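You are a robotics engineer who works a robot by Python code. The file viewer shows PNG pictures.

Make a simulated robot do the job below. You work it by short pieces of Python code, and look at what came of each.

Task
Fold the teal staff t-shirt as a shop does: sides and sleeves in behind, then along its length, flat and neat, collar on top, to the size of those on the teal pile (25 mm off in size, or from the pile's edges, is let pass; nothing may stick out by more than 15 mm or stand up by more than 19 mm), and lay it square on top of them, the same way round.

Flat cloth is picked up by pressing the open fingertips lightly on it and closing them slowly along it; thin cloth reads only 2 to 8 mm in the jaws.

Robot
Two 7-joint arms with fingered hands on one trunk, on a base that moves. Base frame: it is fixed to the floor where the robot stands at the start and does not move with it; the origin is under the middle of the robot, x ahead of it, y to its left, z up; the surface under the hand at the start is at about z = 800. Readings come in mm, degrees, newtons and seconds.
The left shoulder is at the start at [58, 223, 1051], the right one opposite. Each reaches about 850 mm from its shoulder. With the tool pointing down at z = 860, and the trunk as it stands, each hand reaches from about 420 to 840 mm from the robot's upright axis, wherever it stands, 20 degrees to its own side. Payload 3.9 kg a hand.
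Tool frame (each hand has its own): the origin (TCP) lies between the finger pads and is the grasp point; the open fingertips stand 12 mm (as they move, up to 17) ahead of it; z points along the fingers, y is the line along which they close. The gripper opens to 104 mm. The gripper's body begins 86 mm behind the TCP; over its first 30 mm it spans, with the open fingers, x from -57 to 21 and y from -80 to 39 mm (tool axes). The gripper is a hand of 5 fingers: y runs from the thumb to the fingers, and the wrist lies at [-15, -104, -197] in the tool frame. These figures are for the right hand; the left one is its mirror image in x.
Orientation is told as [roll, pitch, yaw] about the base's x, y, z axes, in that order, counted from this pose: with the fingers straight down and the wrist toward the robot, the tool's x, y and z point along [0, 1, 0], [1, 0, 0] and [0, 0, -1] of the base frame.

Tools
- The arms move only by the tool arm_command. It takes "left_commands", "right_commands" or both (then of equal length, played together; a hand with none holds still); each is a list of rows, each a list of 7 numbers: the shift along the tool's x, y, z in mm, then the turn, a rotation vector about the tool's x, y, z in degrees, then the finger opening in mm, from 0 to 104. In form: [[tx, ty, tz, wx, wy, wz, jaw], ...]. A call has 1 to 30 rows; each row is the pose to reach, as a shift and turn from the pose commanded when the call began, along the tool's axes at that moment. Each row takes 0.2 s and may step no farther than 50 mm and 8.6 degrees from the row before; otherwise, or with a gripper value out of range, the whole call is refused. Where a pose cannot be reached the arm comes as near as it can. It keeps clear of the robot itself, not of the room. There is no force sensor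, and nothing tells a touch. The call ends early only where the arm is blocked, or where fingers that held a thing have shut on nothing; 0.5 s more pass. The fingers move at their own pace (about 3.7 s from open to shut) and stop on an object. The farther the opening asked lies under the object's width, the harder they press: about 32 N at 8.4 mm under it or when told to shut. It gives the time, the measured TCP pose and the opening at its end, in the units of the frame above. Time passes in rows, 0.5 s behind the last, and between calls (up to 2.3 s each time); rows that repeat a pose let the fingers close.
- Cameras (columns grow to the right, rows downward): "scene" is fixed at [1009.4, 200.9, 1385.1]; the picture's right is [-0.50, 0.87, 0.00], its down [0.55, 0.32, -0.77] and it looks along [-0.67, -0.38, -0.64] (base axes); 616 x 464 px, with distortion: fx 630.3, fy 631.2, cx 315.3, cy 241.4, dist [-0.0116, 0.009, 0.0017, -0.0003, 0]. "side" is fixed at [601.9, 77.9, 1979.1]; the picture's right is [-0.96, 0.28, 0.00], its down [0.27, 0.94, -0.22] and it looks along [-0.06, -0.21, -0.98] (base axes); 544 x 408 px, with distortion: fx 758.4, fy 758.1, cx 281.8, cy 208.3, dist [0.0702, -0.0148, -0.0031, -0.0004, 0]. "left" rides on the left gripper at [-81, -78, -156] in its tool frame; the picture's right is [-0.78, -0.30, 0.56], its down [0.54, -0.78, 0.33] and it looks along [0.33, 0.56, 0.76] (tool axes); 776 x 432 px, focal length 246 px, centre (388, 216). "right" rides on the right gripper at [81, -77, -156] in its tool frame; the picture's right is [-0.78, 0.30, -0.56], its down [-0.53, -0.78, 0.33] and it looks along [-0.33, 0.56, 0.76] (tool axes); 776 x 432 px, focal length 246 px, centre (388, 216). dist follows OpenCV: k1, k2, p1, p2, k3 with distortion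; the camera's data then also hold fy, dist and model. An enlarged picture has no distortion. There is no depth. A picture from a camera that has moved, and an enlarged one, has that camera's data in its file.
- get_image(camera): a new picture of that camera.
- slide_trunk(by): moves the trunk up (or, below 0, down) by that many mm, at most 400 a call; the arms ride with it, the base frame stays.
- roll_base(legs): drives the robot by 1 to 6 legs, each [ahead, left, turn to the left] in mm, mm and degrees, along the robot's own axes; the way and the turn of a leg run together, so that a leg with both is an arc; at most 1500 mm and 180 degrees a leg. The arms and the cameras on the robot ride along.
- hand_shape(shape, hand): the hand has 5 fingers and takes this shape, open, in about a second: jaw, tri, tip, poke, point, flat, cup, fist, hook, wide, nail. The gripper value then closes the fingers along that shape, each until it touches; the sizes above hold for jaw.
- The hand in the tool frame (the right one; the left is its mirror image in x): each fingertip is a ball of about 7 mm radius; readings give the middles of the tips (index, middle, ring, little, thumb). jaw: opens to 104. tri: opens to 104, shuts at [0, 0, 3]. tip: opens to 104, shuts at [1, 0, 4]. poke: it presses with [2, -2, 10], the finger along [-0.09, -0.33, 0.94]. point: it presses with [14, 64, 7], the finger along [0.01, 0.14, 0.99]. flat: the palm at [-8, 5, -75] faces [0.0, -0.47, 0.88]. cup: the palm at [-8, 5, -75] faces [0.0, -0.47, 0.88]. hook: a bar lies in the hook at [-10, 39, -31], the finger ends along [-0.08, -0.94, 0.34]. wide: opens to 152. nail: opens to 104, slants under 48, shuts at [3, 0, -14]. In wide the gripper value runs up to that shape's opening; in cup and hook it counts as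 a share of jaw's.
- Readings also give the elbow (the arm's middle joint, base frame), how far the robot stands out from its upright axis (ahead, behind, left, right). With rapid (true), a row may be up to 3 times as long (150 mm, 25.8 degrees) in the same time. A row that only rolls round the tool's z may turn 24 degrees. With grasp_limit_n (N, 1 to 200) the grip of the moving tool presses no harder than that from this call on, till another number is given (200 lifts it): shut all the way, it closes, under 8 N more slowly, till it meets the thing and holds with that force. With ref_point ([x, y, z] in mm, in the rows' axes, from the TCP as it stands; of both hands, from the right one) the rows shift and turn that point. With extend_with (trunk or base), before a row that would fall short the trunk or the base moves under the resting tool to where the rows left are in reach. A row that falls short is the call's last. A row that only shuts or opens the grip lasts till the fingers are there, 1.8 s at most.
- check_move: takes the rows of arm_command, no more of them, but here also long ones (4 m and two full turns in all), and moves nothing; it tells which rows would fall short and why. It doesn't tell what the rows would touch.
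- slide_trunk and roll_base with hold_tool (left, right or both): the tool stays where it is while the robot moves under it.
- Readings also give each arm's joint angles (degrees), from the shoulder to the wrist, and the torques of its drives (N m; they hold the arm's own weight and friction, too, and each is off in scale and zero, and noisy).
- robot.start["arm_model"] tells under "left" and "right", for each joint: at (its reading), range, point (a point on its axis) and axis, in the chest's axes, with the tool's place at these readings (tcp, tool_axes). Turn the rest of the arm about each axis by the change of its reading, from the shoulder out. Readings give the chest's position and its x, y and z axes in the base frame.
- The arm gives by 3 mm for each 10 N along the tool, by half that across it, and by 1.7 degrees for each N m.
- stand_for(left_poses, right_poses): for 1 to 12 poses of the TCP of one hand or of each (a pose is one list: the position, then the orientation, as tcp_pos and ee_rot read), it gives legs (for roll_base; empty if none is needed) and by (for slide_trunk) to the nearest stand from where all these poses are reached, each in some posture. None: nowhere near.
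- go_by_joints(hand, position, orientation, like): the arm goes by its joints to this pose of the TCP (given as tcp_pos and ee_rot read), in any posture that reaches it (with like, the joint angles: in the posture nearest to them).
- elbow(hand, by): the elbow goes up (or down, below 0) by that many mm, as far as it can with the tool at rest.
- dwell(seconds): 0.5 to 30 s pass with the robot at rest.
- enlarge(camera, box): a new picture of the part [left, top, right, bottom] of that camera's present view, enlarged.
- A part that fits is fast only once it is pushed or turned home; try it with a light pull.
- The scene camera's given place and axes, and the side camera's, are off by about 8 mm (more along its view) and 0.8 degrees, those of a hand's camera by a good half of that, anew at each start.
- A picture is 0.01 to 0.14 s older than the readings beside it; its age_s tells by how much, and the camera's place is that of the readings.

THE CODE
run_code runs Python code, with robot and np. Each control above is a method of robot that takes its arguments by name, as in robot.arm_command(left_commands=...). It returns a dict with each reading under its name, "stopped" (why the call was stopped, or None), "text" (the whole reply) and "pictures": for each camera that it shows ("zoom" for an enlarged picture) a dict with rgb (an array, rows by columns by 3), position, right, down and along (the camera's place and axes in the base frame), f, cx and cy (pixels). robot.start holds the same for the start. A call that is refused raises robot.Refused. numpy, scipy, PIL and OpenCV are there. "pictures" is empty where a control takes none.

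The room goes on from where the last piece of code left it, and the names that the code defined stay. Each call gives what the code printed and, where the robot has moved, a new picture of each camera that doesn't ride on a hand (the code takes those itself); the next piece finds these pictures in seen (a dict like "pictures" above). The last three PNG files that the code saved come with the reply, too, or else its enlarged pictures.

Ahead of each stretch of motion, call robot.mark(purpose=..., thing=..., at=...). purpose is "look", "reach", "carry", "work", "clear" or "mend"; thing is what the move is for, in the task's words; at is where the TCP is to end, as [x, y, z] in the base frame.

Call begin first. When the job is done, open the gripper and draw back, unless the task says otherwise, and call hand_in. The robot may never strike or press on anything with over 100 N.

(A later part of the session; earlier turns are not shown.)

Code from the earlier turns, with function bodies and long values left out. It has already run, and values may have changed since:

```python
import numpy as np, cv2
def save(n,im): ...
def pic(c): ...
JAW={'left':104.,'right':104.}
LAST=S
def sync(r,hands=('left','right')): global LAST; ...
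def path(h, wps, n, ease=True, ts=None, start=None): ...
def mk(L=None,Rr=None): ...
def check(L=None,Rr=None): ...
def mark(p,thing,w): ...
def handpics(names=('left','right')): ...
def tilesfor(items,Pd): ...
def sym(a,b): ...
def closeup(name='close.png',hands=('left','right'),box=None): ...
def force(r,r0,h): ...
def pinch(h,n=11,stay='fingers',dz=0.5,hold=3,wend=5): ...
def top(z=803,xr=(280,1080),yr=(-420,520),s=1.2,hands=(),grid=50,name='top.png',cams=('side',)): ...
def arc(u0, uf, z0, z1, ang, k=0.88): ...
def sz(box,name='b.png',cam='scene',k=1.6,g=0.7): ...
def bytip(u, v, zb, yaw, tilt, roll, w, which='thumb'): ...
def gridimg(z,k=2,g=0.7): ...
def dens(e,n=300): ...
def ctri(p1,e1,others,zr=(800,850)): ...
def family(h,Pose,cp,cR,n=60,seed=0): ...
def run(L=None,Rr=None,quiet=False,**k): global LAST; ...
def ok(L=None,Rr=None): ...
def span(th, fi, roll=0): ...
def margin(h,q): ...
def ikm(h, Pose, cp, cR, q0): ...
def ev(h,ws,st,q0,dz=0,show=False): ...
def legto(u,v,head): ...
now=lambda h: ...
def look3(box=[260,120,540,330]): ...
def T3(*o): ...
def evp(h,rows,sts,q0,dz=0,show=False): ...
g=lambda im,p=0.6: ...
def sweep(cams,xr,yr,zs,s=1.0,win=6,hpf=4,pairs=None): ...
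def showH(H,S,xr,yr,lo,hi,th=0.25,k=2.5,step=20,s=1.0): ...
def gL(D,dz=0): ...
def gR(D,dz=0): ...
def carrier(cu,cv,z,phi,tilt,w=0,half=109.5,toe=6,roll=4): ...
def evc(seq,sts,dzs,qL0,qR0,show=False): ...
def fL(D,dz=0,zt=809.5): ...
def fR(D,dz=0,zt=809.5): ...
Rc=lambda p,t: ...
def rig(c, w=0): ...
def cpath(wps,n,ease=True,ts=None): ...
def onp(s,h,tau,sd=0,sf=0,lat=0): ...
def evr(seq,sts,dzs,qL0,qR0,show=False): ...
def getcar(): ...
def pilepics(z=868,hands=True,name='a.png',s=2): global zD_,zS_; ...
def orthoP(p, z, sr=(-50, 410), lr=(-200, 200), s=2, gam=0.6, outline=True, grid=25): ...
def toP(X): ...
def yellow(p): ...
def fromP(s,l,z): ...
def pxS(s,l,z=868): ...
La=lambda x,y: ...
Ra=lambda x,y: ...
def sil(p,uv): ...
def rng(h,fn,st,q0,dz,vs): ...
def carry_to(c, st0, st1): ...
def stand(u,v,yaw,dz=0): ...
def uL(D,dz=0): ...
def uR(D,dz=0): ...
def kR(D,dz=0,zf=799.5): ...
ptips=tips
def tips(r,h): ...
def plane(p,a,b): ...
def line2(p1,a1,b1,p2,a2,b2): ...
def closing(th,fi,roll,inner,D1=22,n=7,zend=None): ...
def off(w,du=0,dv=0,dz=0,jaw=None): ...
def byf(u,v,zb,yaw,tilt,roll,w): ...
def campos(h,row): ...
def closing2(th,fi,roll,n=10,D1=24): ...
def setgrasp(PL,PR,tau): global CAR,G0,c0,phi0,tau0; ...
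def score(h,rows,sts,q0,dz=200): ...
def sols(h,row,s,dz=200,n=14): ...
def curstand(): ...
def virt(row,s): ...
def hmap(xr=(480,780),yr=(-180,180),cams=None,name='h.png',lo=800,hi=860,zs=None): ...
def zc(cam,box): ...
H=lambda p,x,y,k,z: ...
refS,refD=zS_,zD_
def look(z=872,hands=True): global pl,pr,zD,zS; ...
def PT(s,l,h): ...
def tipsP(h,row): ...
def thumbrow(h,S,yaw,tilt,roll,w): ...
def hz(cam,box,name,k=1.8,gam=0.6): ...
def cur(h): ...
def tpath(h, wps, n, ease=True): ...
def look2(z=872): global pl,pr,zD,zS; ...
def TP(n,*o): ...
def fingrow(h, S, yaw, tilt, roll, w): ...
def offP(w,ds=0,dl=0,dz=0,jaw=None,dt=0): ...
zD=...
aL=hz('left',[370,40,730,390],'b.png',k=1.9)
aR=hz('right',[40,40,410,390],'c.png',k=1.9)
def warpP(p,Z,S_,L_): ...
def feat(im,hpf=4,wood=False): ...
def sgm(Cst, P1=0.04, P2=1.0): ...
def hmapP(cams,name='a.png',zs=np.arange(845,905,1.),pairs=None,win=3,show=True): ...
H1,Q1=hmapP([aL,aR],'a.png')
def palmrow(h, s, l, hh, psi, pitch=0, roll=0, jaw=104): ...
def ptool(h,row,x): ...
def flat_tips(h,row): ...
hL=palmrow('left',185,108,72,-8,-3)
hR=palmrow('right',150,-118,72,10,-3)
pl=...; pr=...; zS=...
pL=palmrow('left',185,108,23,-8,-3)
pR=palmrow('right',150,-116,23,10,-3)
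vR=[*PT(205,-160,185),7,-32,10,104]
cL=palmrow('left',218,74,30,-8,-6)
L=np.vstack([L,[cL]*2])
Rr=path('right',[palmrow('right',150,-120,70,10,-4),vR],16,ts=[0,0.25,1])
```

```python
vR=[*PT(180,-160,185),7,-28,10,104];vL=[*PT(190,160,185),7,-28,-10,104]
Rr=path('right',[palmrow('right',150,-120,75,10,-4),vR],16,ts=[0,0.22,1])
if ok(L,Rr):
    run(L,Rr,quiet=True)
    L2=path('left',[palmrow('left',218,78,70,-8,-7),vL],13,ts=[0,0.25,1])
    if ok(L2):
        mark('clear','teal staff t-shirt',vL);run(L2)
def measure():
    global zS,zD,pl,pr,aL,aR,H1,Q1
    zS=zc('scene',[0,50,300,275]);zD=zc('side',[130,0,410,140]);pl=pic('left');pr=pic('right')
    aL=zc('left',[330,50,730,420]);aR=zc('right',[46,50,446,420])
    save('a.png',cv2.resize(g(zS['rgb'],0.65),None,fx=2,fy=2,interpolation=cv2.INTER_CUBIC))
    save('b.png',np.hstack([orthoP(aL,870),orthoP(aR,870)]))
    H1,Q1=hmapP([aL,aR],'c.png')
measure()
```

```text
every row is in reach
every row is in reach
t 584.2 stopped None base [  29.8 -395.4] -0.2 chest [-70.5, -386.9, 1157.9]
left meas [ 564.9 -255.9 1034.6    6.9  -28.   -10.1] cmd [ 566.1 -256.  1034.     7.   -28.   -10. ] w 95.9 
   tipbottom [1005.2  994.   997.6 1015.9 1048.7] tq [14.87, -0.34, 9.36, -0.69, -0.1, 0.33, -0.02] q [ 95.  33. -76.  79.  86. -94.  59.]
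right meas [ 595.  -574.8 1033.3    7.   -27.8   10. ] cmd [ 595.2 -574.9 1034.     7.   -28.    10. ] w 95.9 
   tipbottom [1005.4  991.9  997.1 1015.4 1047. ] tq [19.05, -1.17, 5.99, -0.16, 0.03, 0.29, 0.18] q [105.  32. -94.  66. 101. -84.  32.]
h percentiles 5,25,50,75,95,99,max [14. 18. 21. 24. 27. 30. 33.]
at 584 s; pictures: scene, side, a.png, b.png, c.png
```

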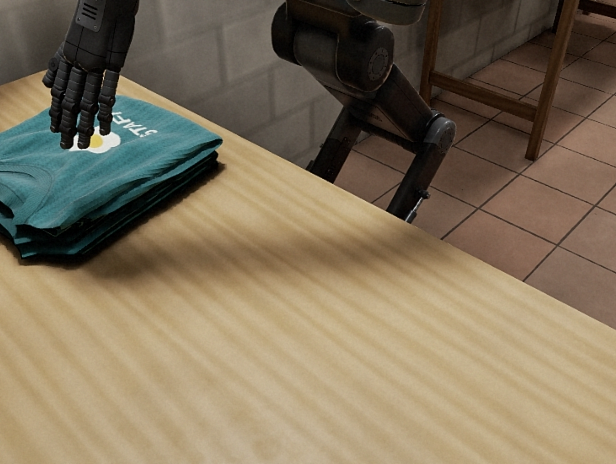

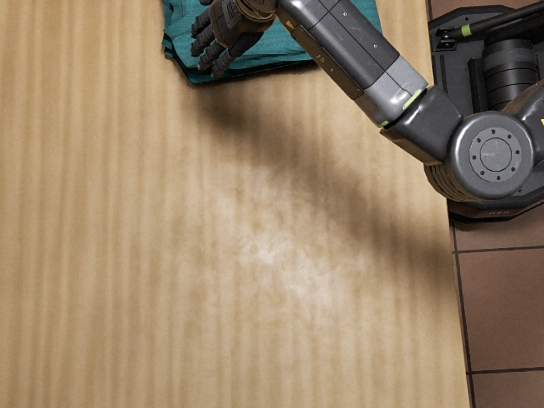

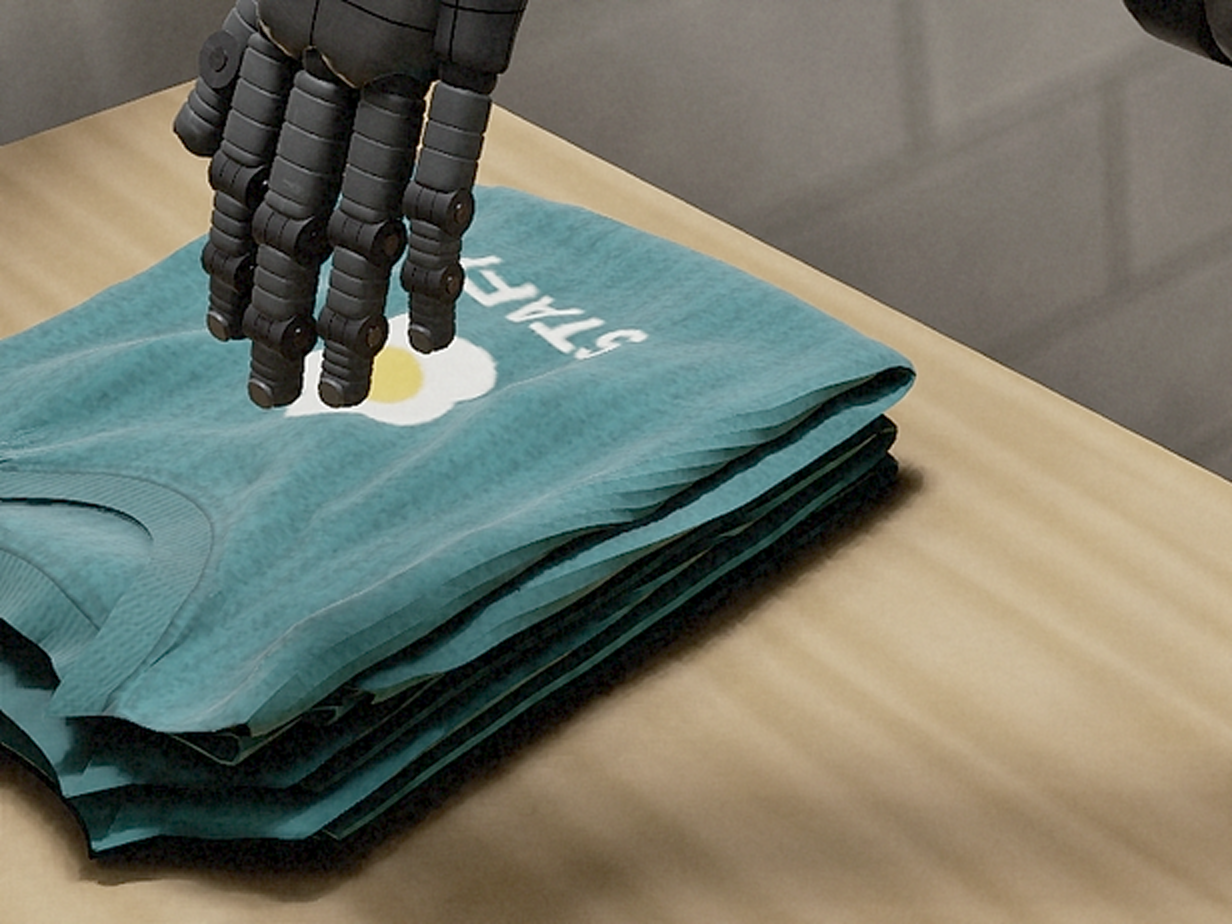

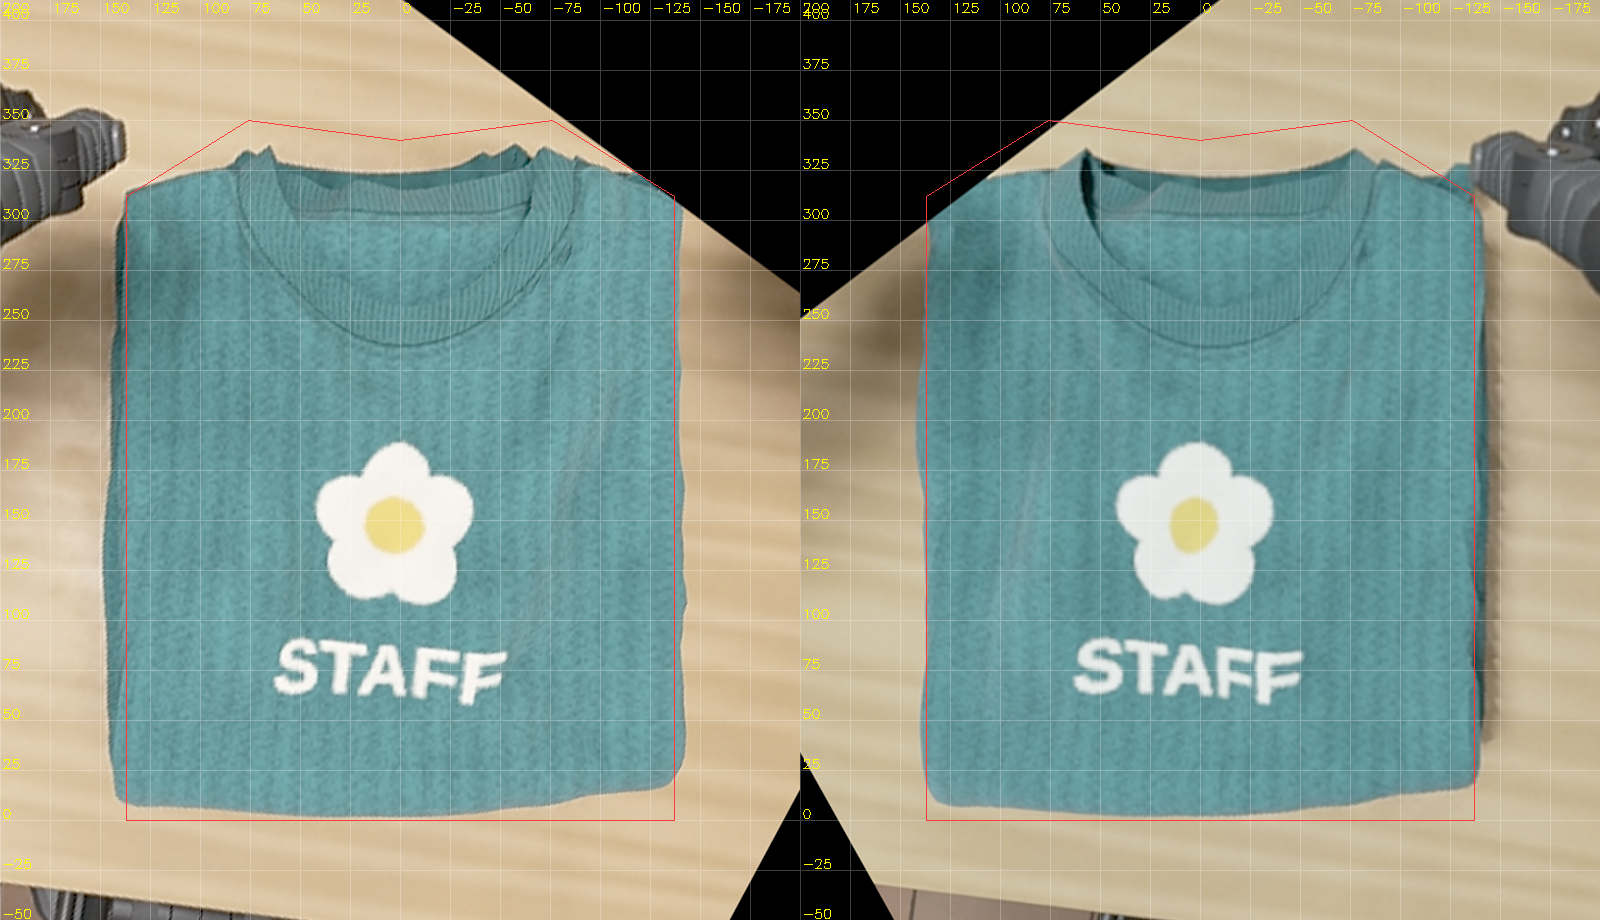

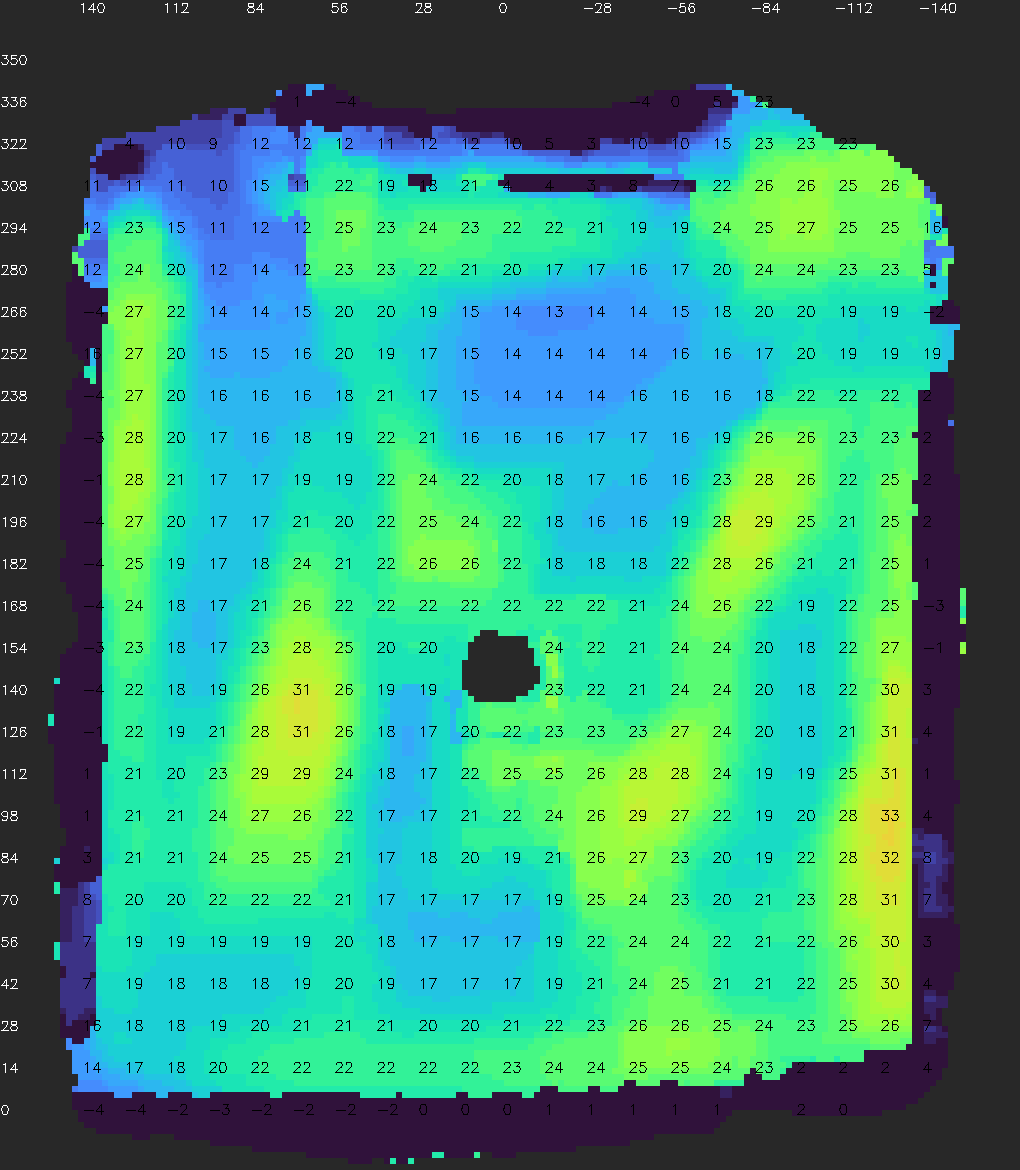

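```python
b1=hz('right',[290,130,430,235],'a.png',k=1.9);b2=hz('left',[540,30,700,150],'b.png',k=1.9)
b3=hz('left',[380,120,540,240],'c.png',k=1.9)
```

```text
at 584 s; pictures: a.png, b.png, c.png
```

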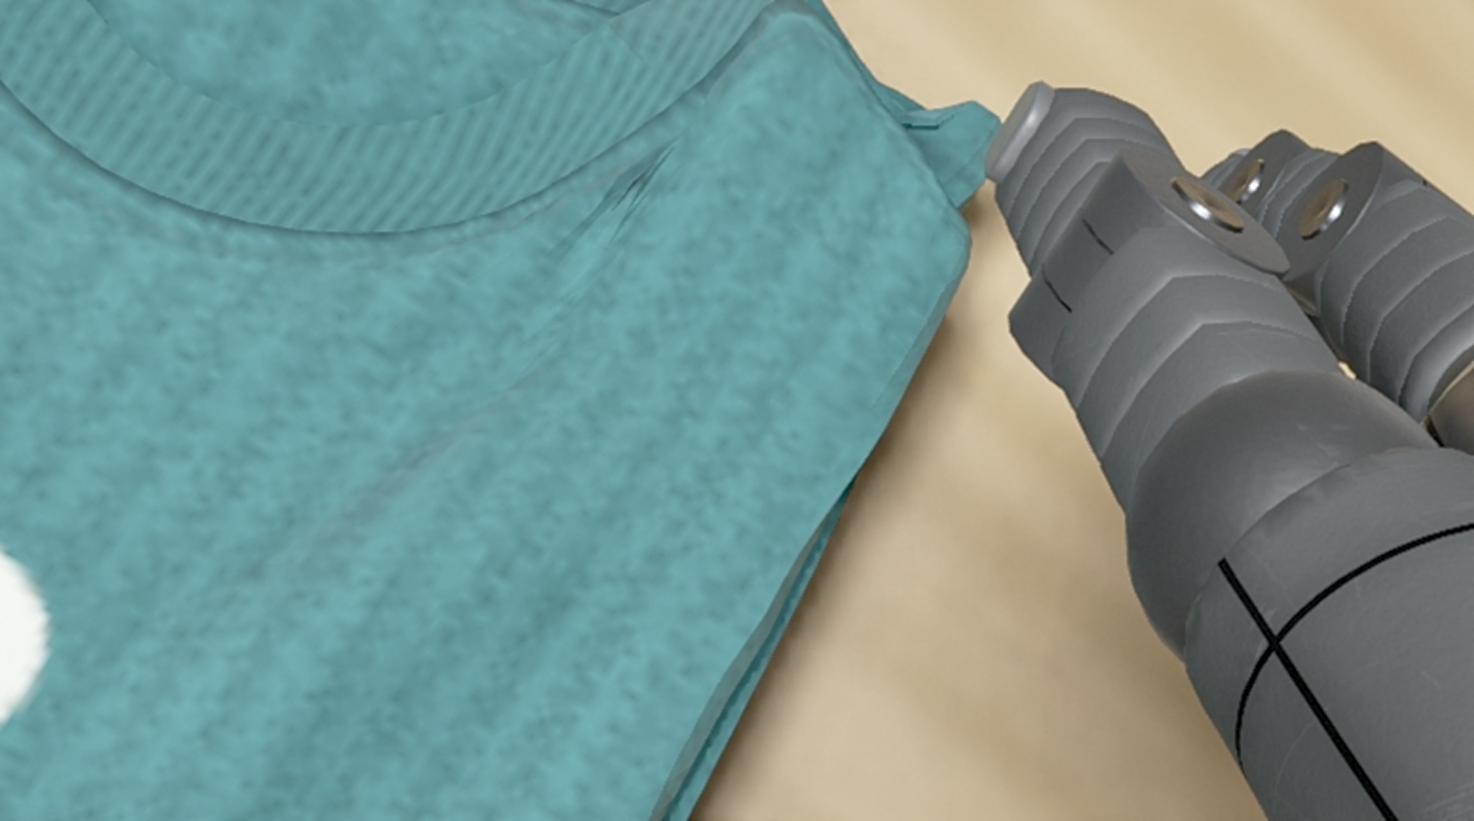

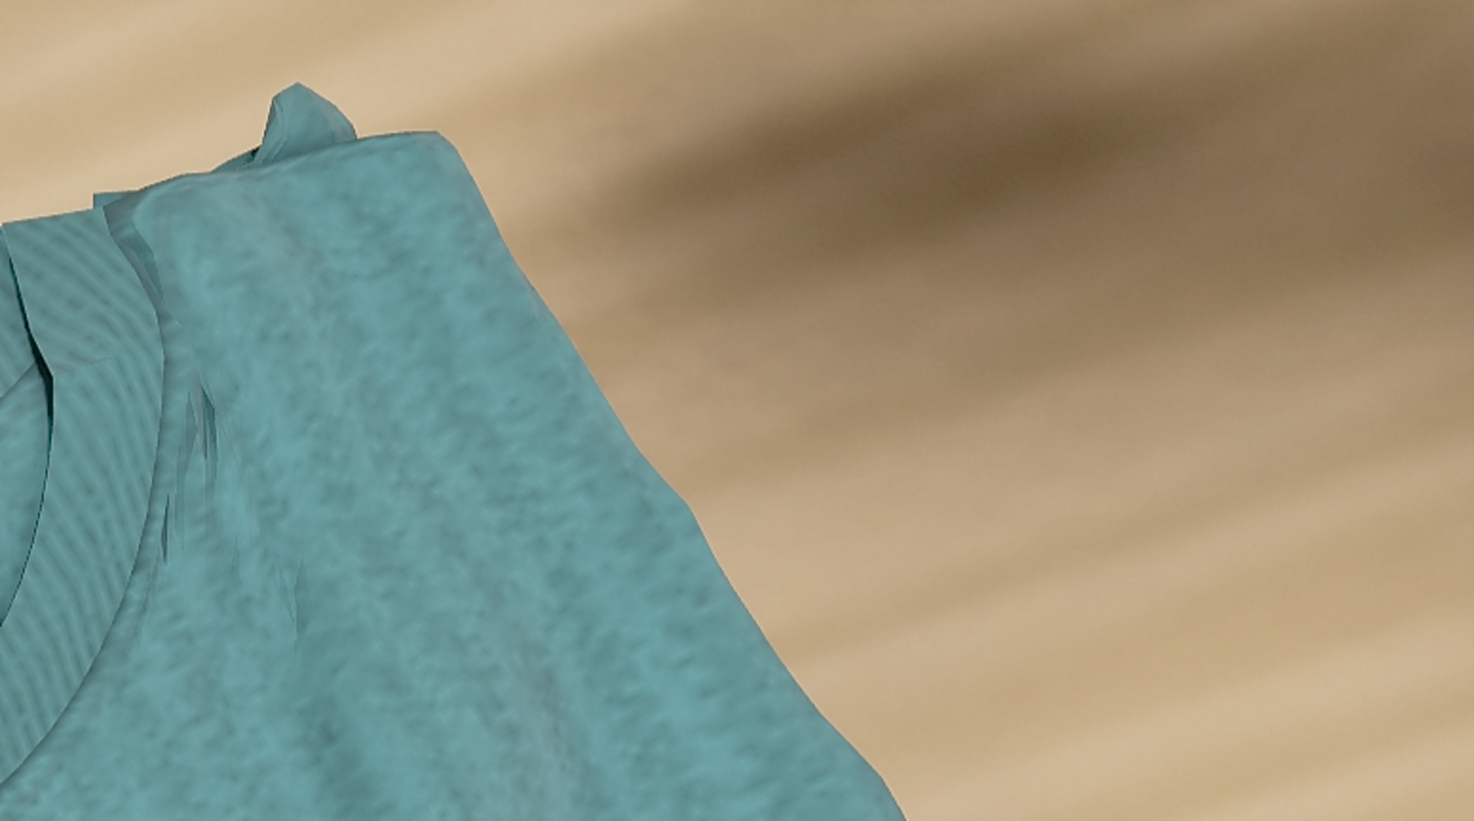

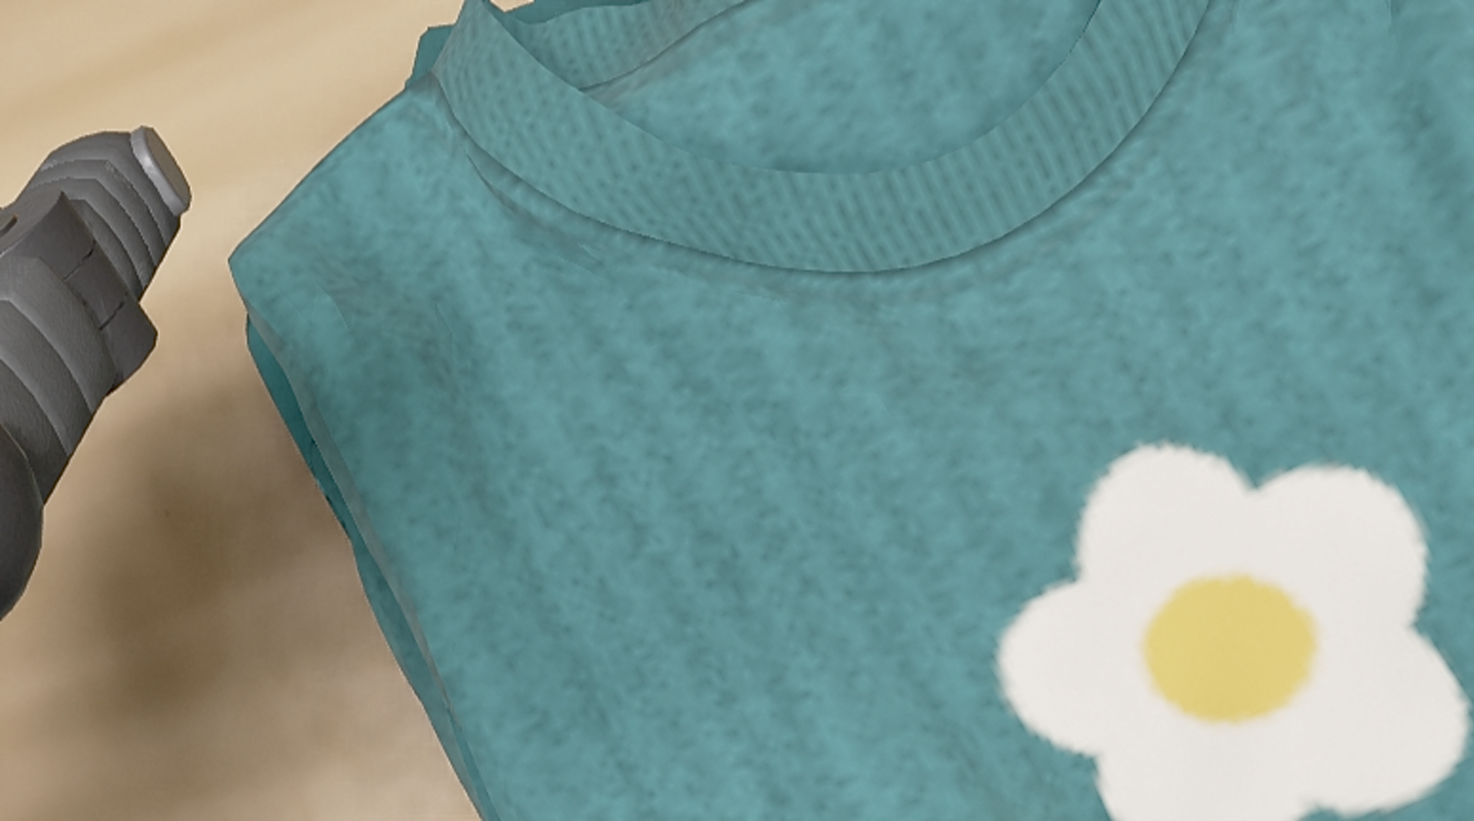

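```python
TP('hem corner a',(b1,(975,101),1.9),(b2,(276,95),1.9))
TP('hem corner b',(b1,(1000,121),1.9),(b2,(298,82),1.9))
TP('R shoulder corner',(b1,(968,228),1.9),(b2,(438,131),1.9))
save('a.png',cv2.resize(g(aL['rgb'],0.65),None,fx=1.9,fy=1.9,interpolation=cv2.INTER_CUBIC));save('b.png',cv2.resize(g(aR['rgb'],0.65),None,fx=1.9,fy=1.9,interpolation=cv2.INTER_CUBIC))
save('c.png',np.hstack([orthoP(refS,848,sr=(-30,390),lr=(-170,200)),orthoP(zS,866,sr=(-30,390),lr=(-170,200))]))
```

```text
hem corner a [ 333.7 -129.3    9.6] 1.4
hem corner b [ 334.6 -135.7    6.3] 2.2
R shoulder corner [ 306.3 -138.5   24. ] 1.6
at 584 s; pictures: a.png, b.png, c.png
```

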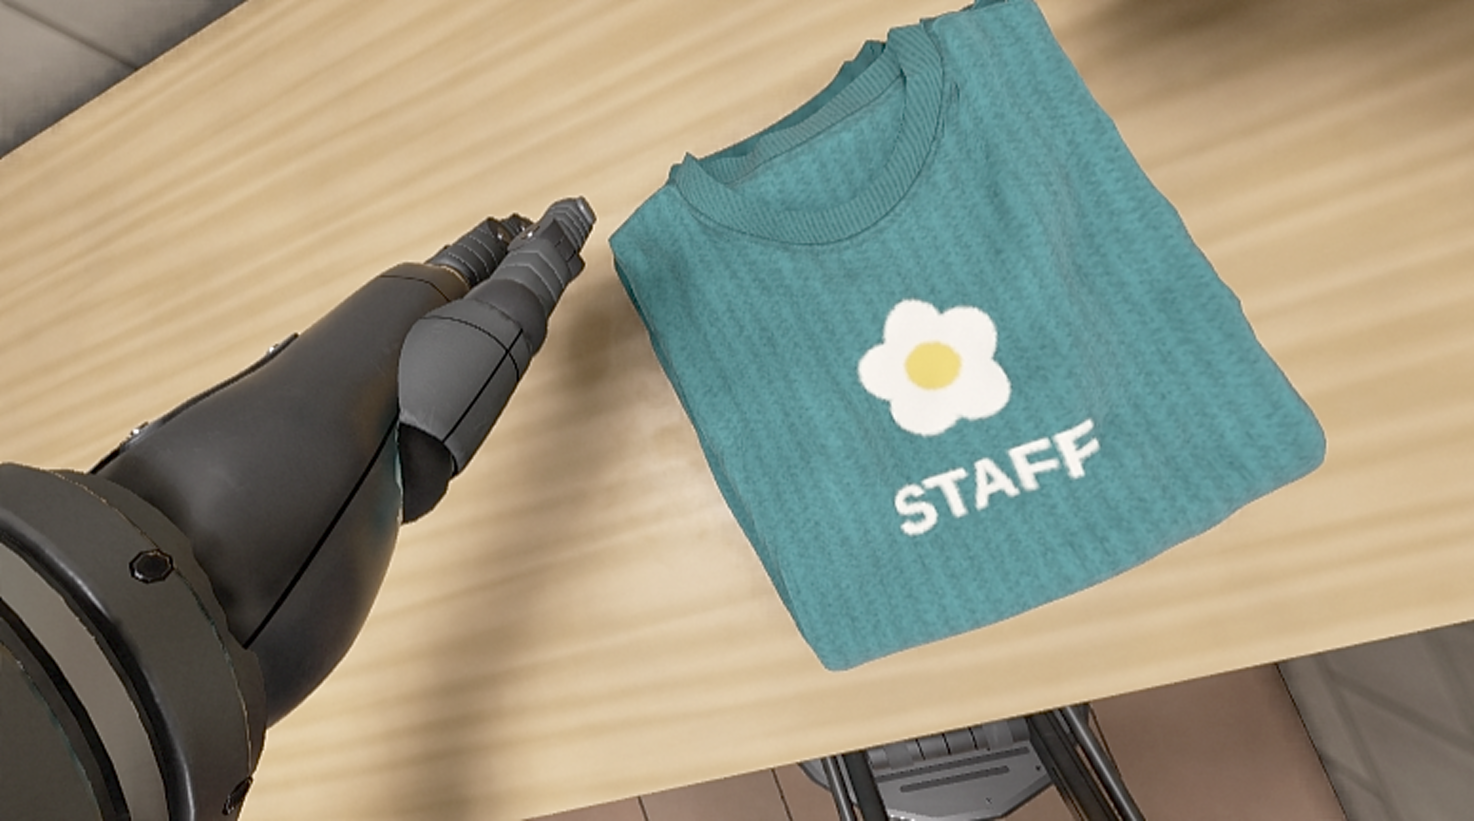

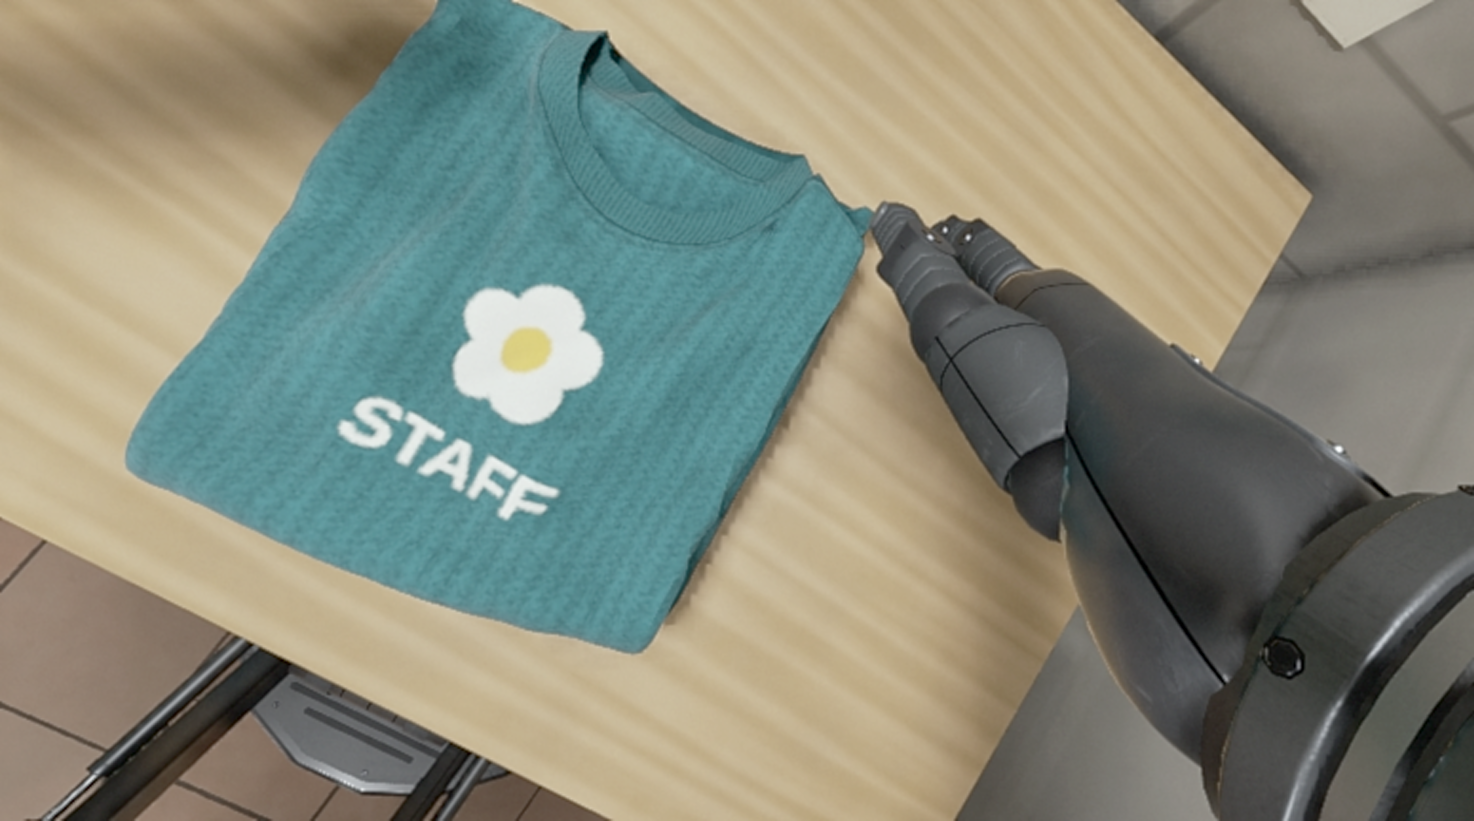

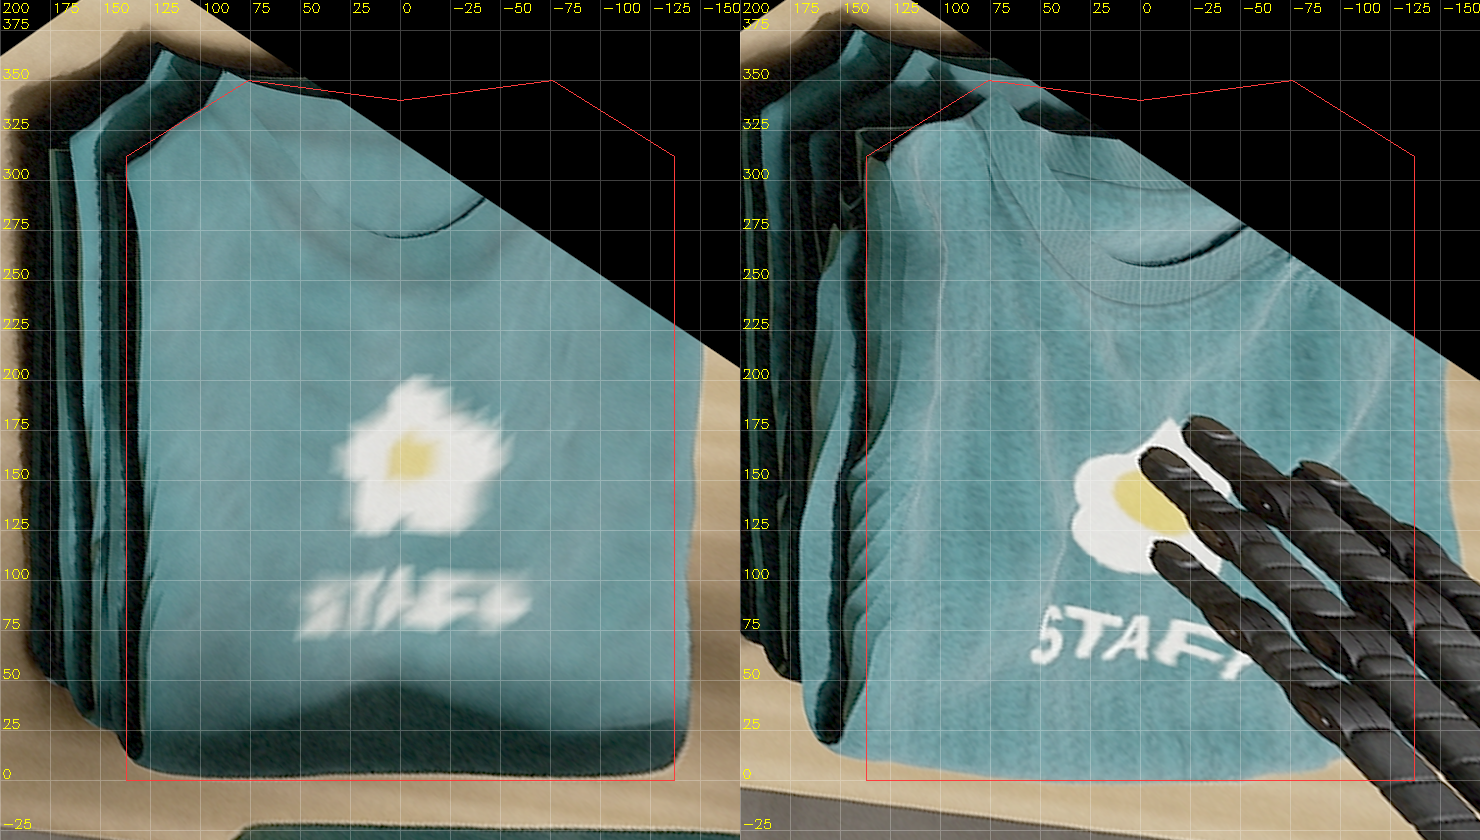

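```python
def forkrow(s,l,hb,yaw,tilt,roll,w):
    row=[0,0,0,yaw,tilt,roll,w];T=ptips('right',row);t=(T[0]+T[1])/2;t[2]=T[:3,2].min()
    return [*(PT(s,l,hb)-t),yaw,tilt,roll,w]
st=forkrow(349,-141,2,-10,-32,0,62);print(tipsP('right',st).round(),np.round(st))
en=forkrow(306,-127,3,-10,-32,0,62);print(tipsP('right',en).round())
qR=np.array(LAST['right_joint angles'])
print(evp('right',[forkrow(349,-141,60,-10,-32,0,62),st,en],[(180,-400,0)]*3,qR,100,show=True))
print(evp('right',[forkrow(349,-141,60,-10,-32,0,62),st,en],[(180,-440,0)]*3,qR,100,show=True))
```

```text
[[ 352. -133.    2.]
 [ 346. -149.    2.]
 [ 344. -166.    5.]
 [ 347. -182.   19.]
 [ 288. -120.   44.]] [ 731. -528.  882.  -10.  -32.    0.   62.]
[[ 309. -119.    4.]
 [ 303. -135.    3.]
 [ 301. -152.    6.]
 [ 304. -168.   20.]
 [ 245. -106.   45.]]
    [ 731. -528.  940.  -10.  -32.    0.] [ 101.   25. -100.   71.   94.  -82.   55.] elbow [ 517. -744. 1186.] wrist [ 749. -546. 1107.]
    [ 731. -528.  882.  -10.  -32.    0.] [  96.   25. -102.   70.   91.  -77.   56.] elbow [ 520. -742. 1157.] wrist [ 749. -546. 1049.]
    [ 687. -519.  882.  -10.  -32.    0.] [  97.   29. -103.   84.   89.  -76.   65.] elbow [ 510. -765. 1163.] wrist [ 705. -537. 1050.]
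0/J6:33 0/J6:38 0/J6:39
    [ 731. -528.  940.  -10.  -32.    0.] [ 101.   20. -100.   69.   94.  -82.   58.] elbow [ 527. -755. 1186.] wrist [ 749. -546. 1107.]
    [ 731. -528.  882.  -10.  -32.    0.] [  96.   19. -102.   68.   91.  -77.   59.] elbow [ 530. -752. 1157.] wrist [ 749. -546. 1049.]
    [ 687. -519.  882.  -10.  -32.    0.] [  97.   23. -103.   81.   90.  -77.   68.] elbow [ 522. -775. 1164.] wrist [ 705. -537. 1050.]
0/J6:33 0/J6:38 0/J6:38
at 584 s; pictures: none, as the robot has not moved
```

```python
mark('mend','teal staff t-shirt: hem corner sticking out',st)
r=robot.hand_shape(shape='jaw',hand='right')
r=robot.roll_base(legs=[legto(180,-400,0)]);sync(r);JAW['right']=100
Rr=path('right',[forkrow(352,-142,60,-8,-31,1,70),st],12)
print([tipsP('right',r_)[:,2].min().round() for r_ in Rr])
if ok(None,Rr):
    run(None,Rr)
    b1=hz('right',[300,150,480,285],'a.png',k=1.9);pl=pic('left');save('c.png',cv2.resize(g(pl['rgb'],0.7),None,fx=1.6,fy=1.6,interpolation=cv2.INTER_CUBIC))
```

```text
[np.float64(142.0), np.float64(136.0), np.float64(128.0), np.float64(117.0), np.float64(105.0), np.float64(91.0), np.float64(75.0), np.float64(60.0), np.float64(44.0), np.float64(28.0), np.float64(13.0), np.float64(2.0)]
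every row is in reach
t 590.2 stopped None base [ 177.6 -397.3] 0.0 chest [72.4, -423.0, 1159.2]
left meas [ 713.3 -259.5 1033.8    6.9  -27.9  -10. ] cmd [ 712.7 -259.9 1034.     6.9  -27.9   -9.9] w 95.9 
   tipbottom [1004.6  993.4  997.  1015.3 1048. ] tq [14.64, 0.13, 9.75, -0.16, -0.06, 0.41, 0.0] q [ 95.  33. -76.  79.  86. -93.  58.]
right meas [ 732.2 -527.6  881.3   -9.9  -31.9    0.2] cmd [ 731.2 -527.7  881.5  -10.   -32.     0. ] w 63.5 
   tipbottom [851.3 850.6 853.7 862.6 892.9] tq [19.36, -0.39, 5.77, 0.28, -0.2, 0.09, 0.27] q [  93.   24. -101.   67.   91.  -77.   54.]
at 590 s; pictures: scene, side, a.png, c.png
```

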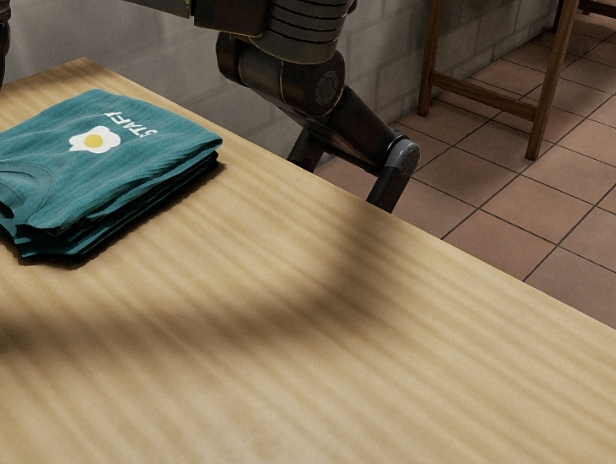

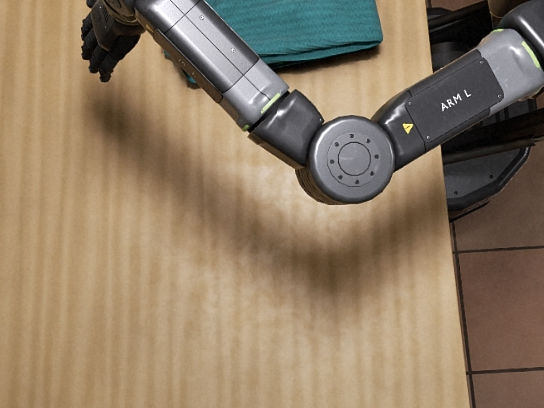

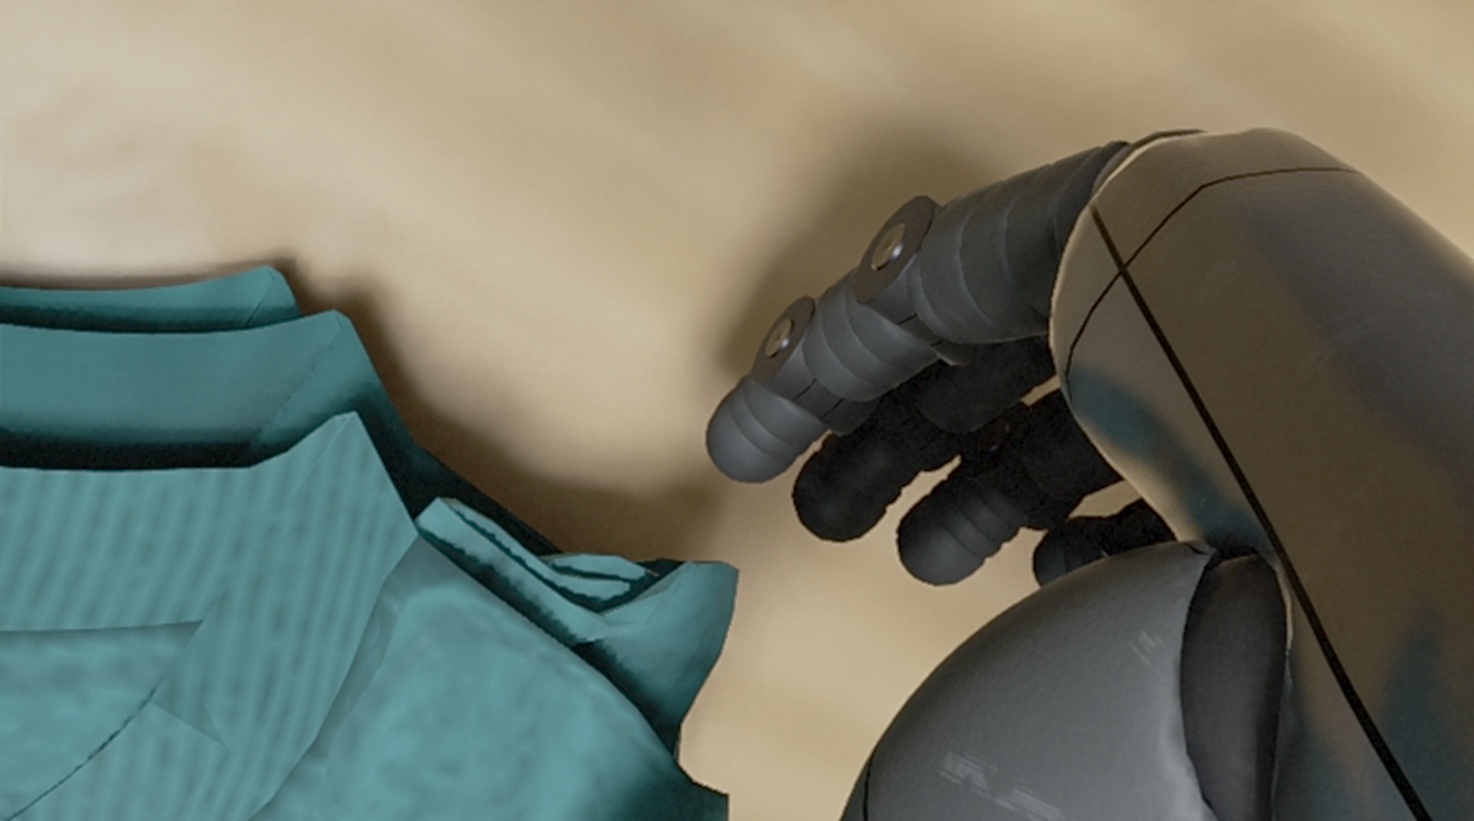

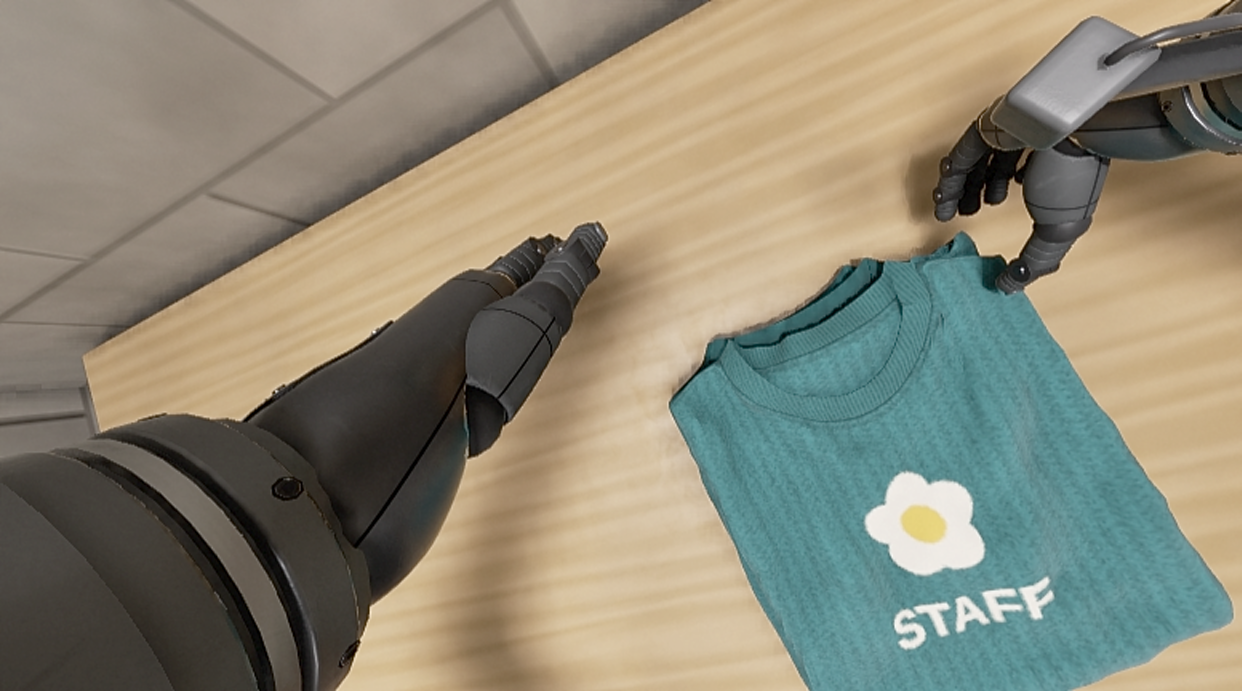

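```python
b2=hz('left',[530,90,670,195],'b.png',k=1.9)
save('a.png',np.hstack([orthoP(b1,857,sr=(280,375),lr=(-190,-60),s=6,grid=10),orthoP(b2,857,sr=(280,375),lr=(-190,-60),s=6,grid=10)]))
print(tipsP('right',cur('right')))
```

```text
[[ 351.6 -132.8    2.5]
 [ 346.4 -149.     2. ]
 [ 344.4 -165.8    4.8]
 [ 347.4 -182.4   19.1]
 [ 288.  -119.7   44.1]]
at 590 s; pictures: b.png, a.png
```

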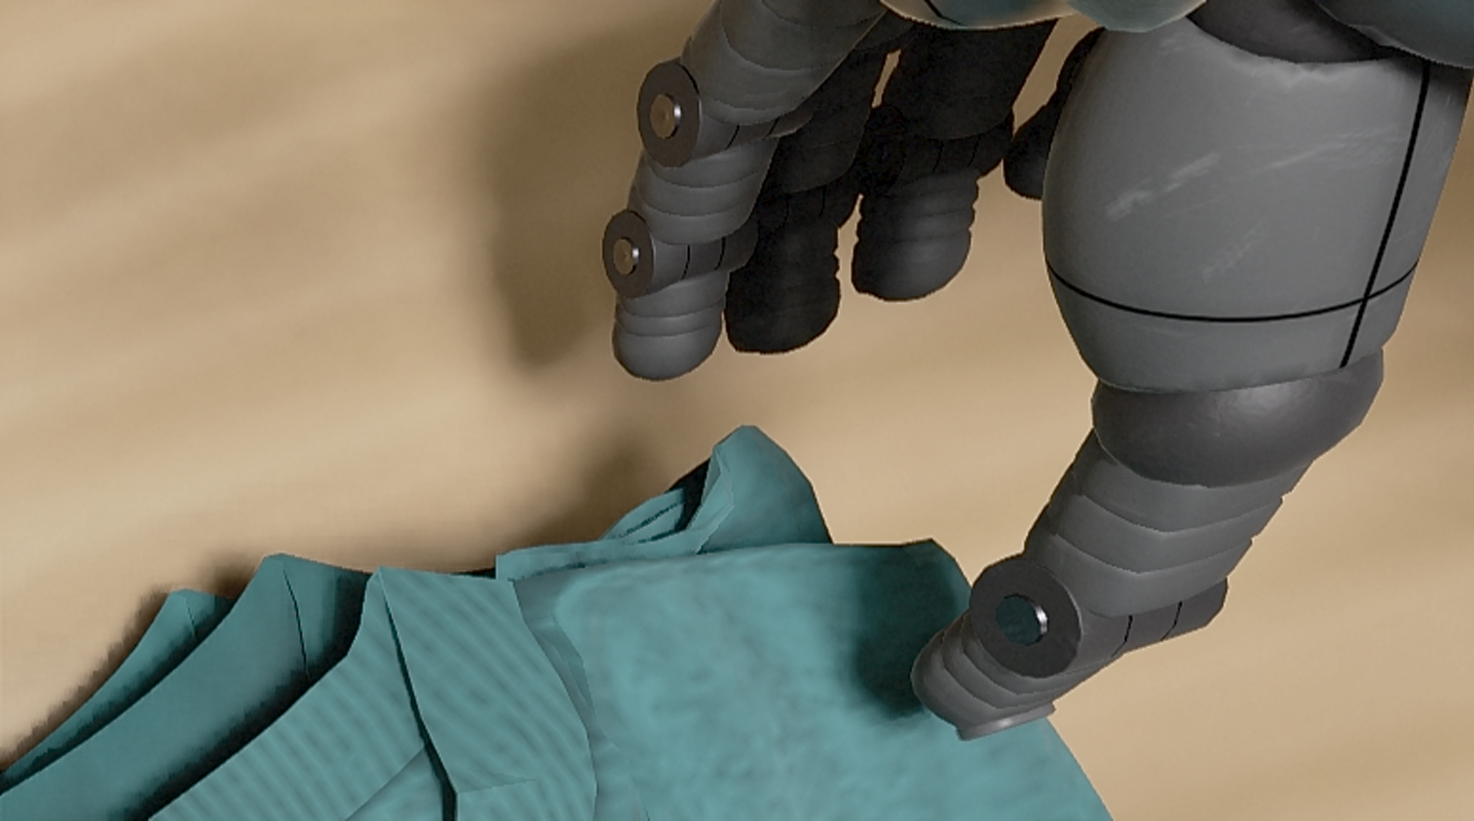

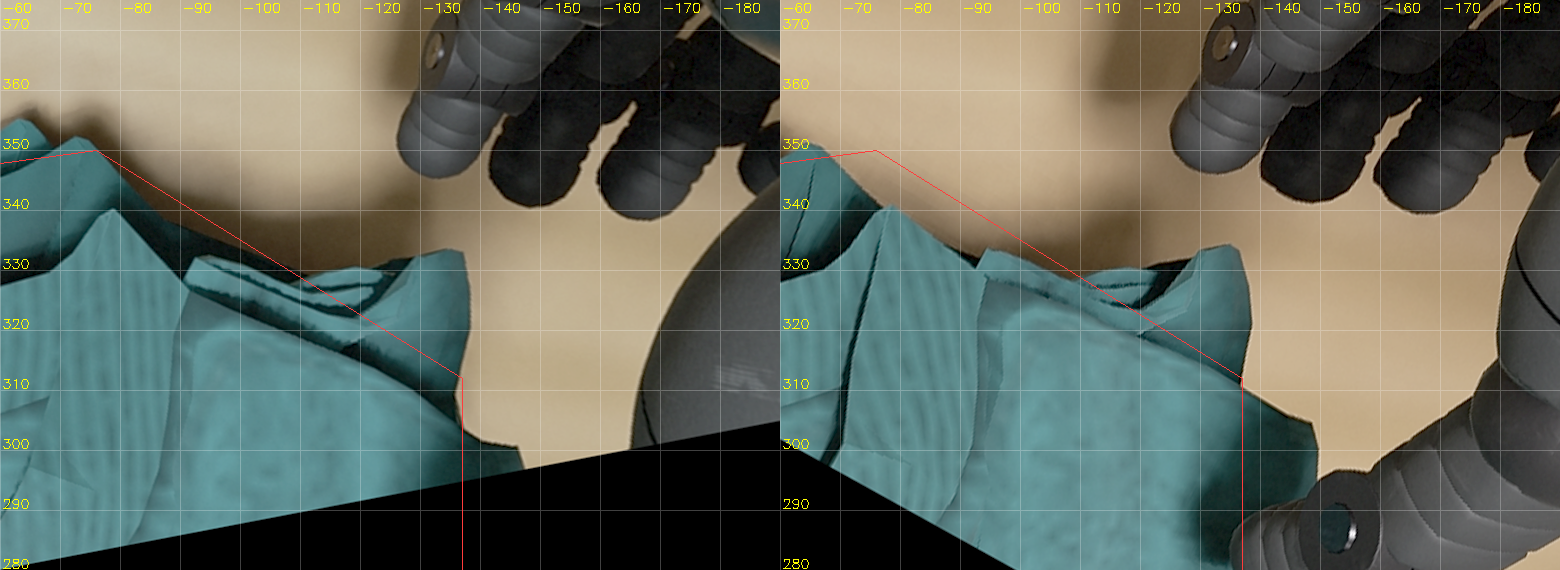

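```python
Rr=path('right',[forkrow(339,-133,1.5,-10,-32,0,62),forkrow(322,-127,2.5,-10,-33,0,62),forkrow(310,-123,3,-10,-34,0,62)],9)
run(None,Rr)
b1=hz('right',[280,150,500,315],'a.png',k=1.9);b2=hz('left',[530,90,700,217],'b.png',k=1.9)
```

```text
t 592.4 stopped None base [ 177.6 -397.3] 0.0 chest [72.3, -423.0, 1158.8]
left meas [ 713.2 -259.6 1033.8    6.9  -27.9  -10. ] cmd [ 712.7 -259.9 1034.     6.9  -27.9   -9.9] w 95.9 
   tipbottom [1004.6  993.4  997.  1015.3 1048. ] tq [14.75, 0.18, 9.74, -0.08, -0.04, 0.37, 0.05] q [ 95.  32. -76.  79.  86. -94.  58.]
right meas [ 691.8 -515.   883.6  -10.2  -34.    -0.1] cmd [ 691.1 -514.8  883.6  -10.   -34.     0. ] w 63.5 
   tipbottom [852.5 851.9 854.9 863.5 896.5] tq [18.41, -1.32, 5.98, 0.32, -0.12, 0.03, 0.24] q [  95.   26. -103.   77.   92.  -77.   61.]
at 592 s; pictures: scene, side, a.png, b.png
```

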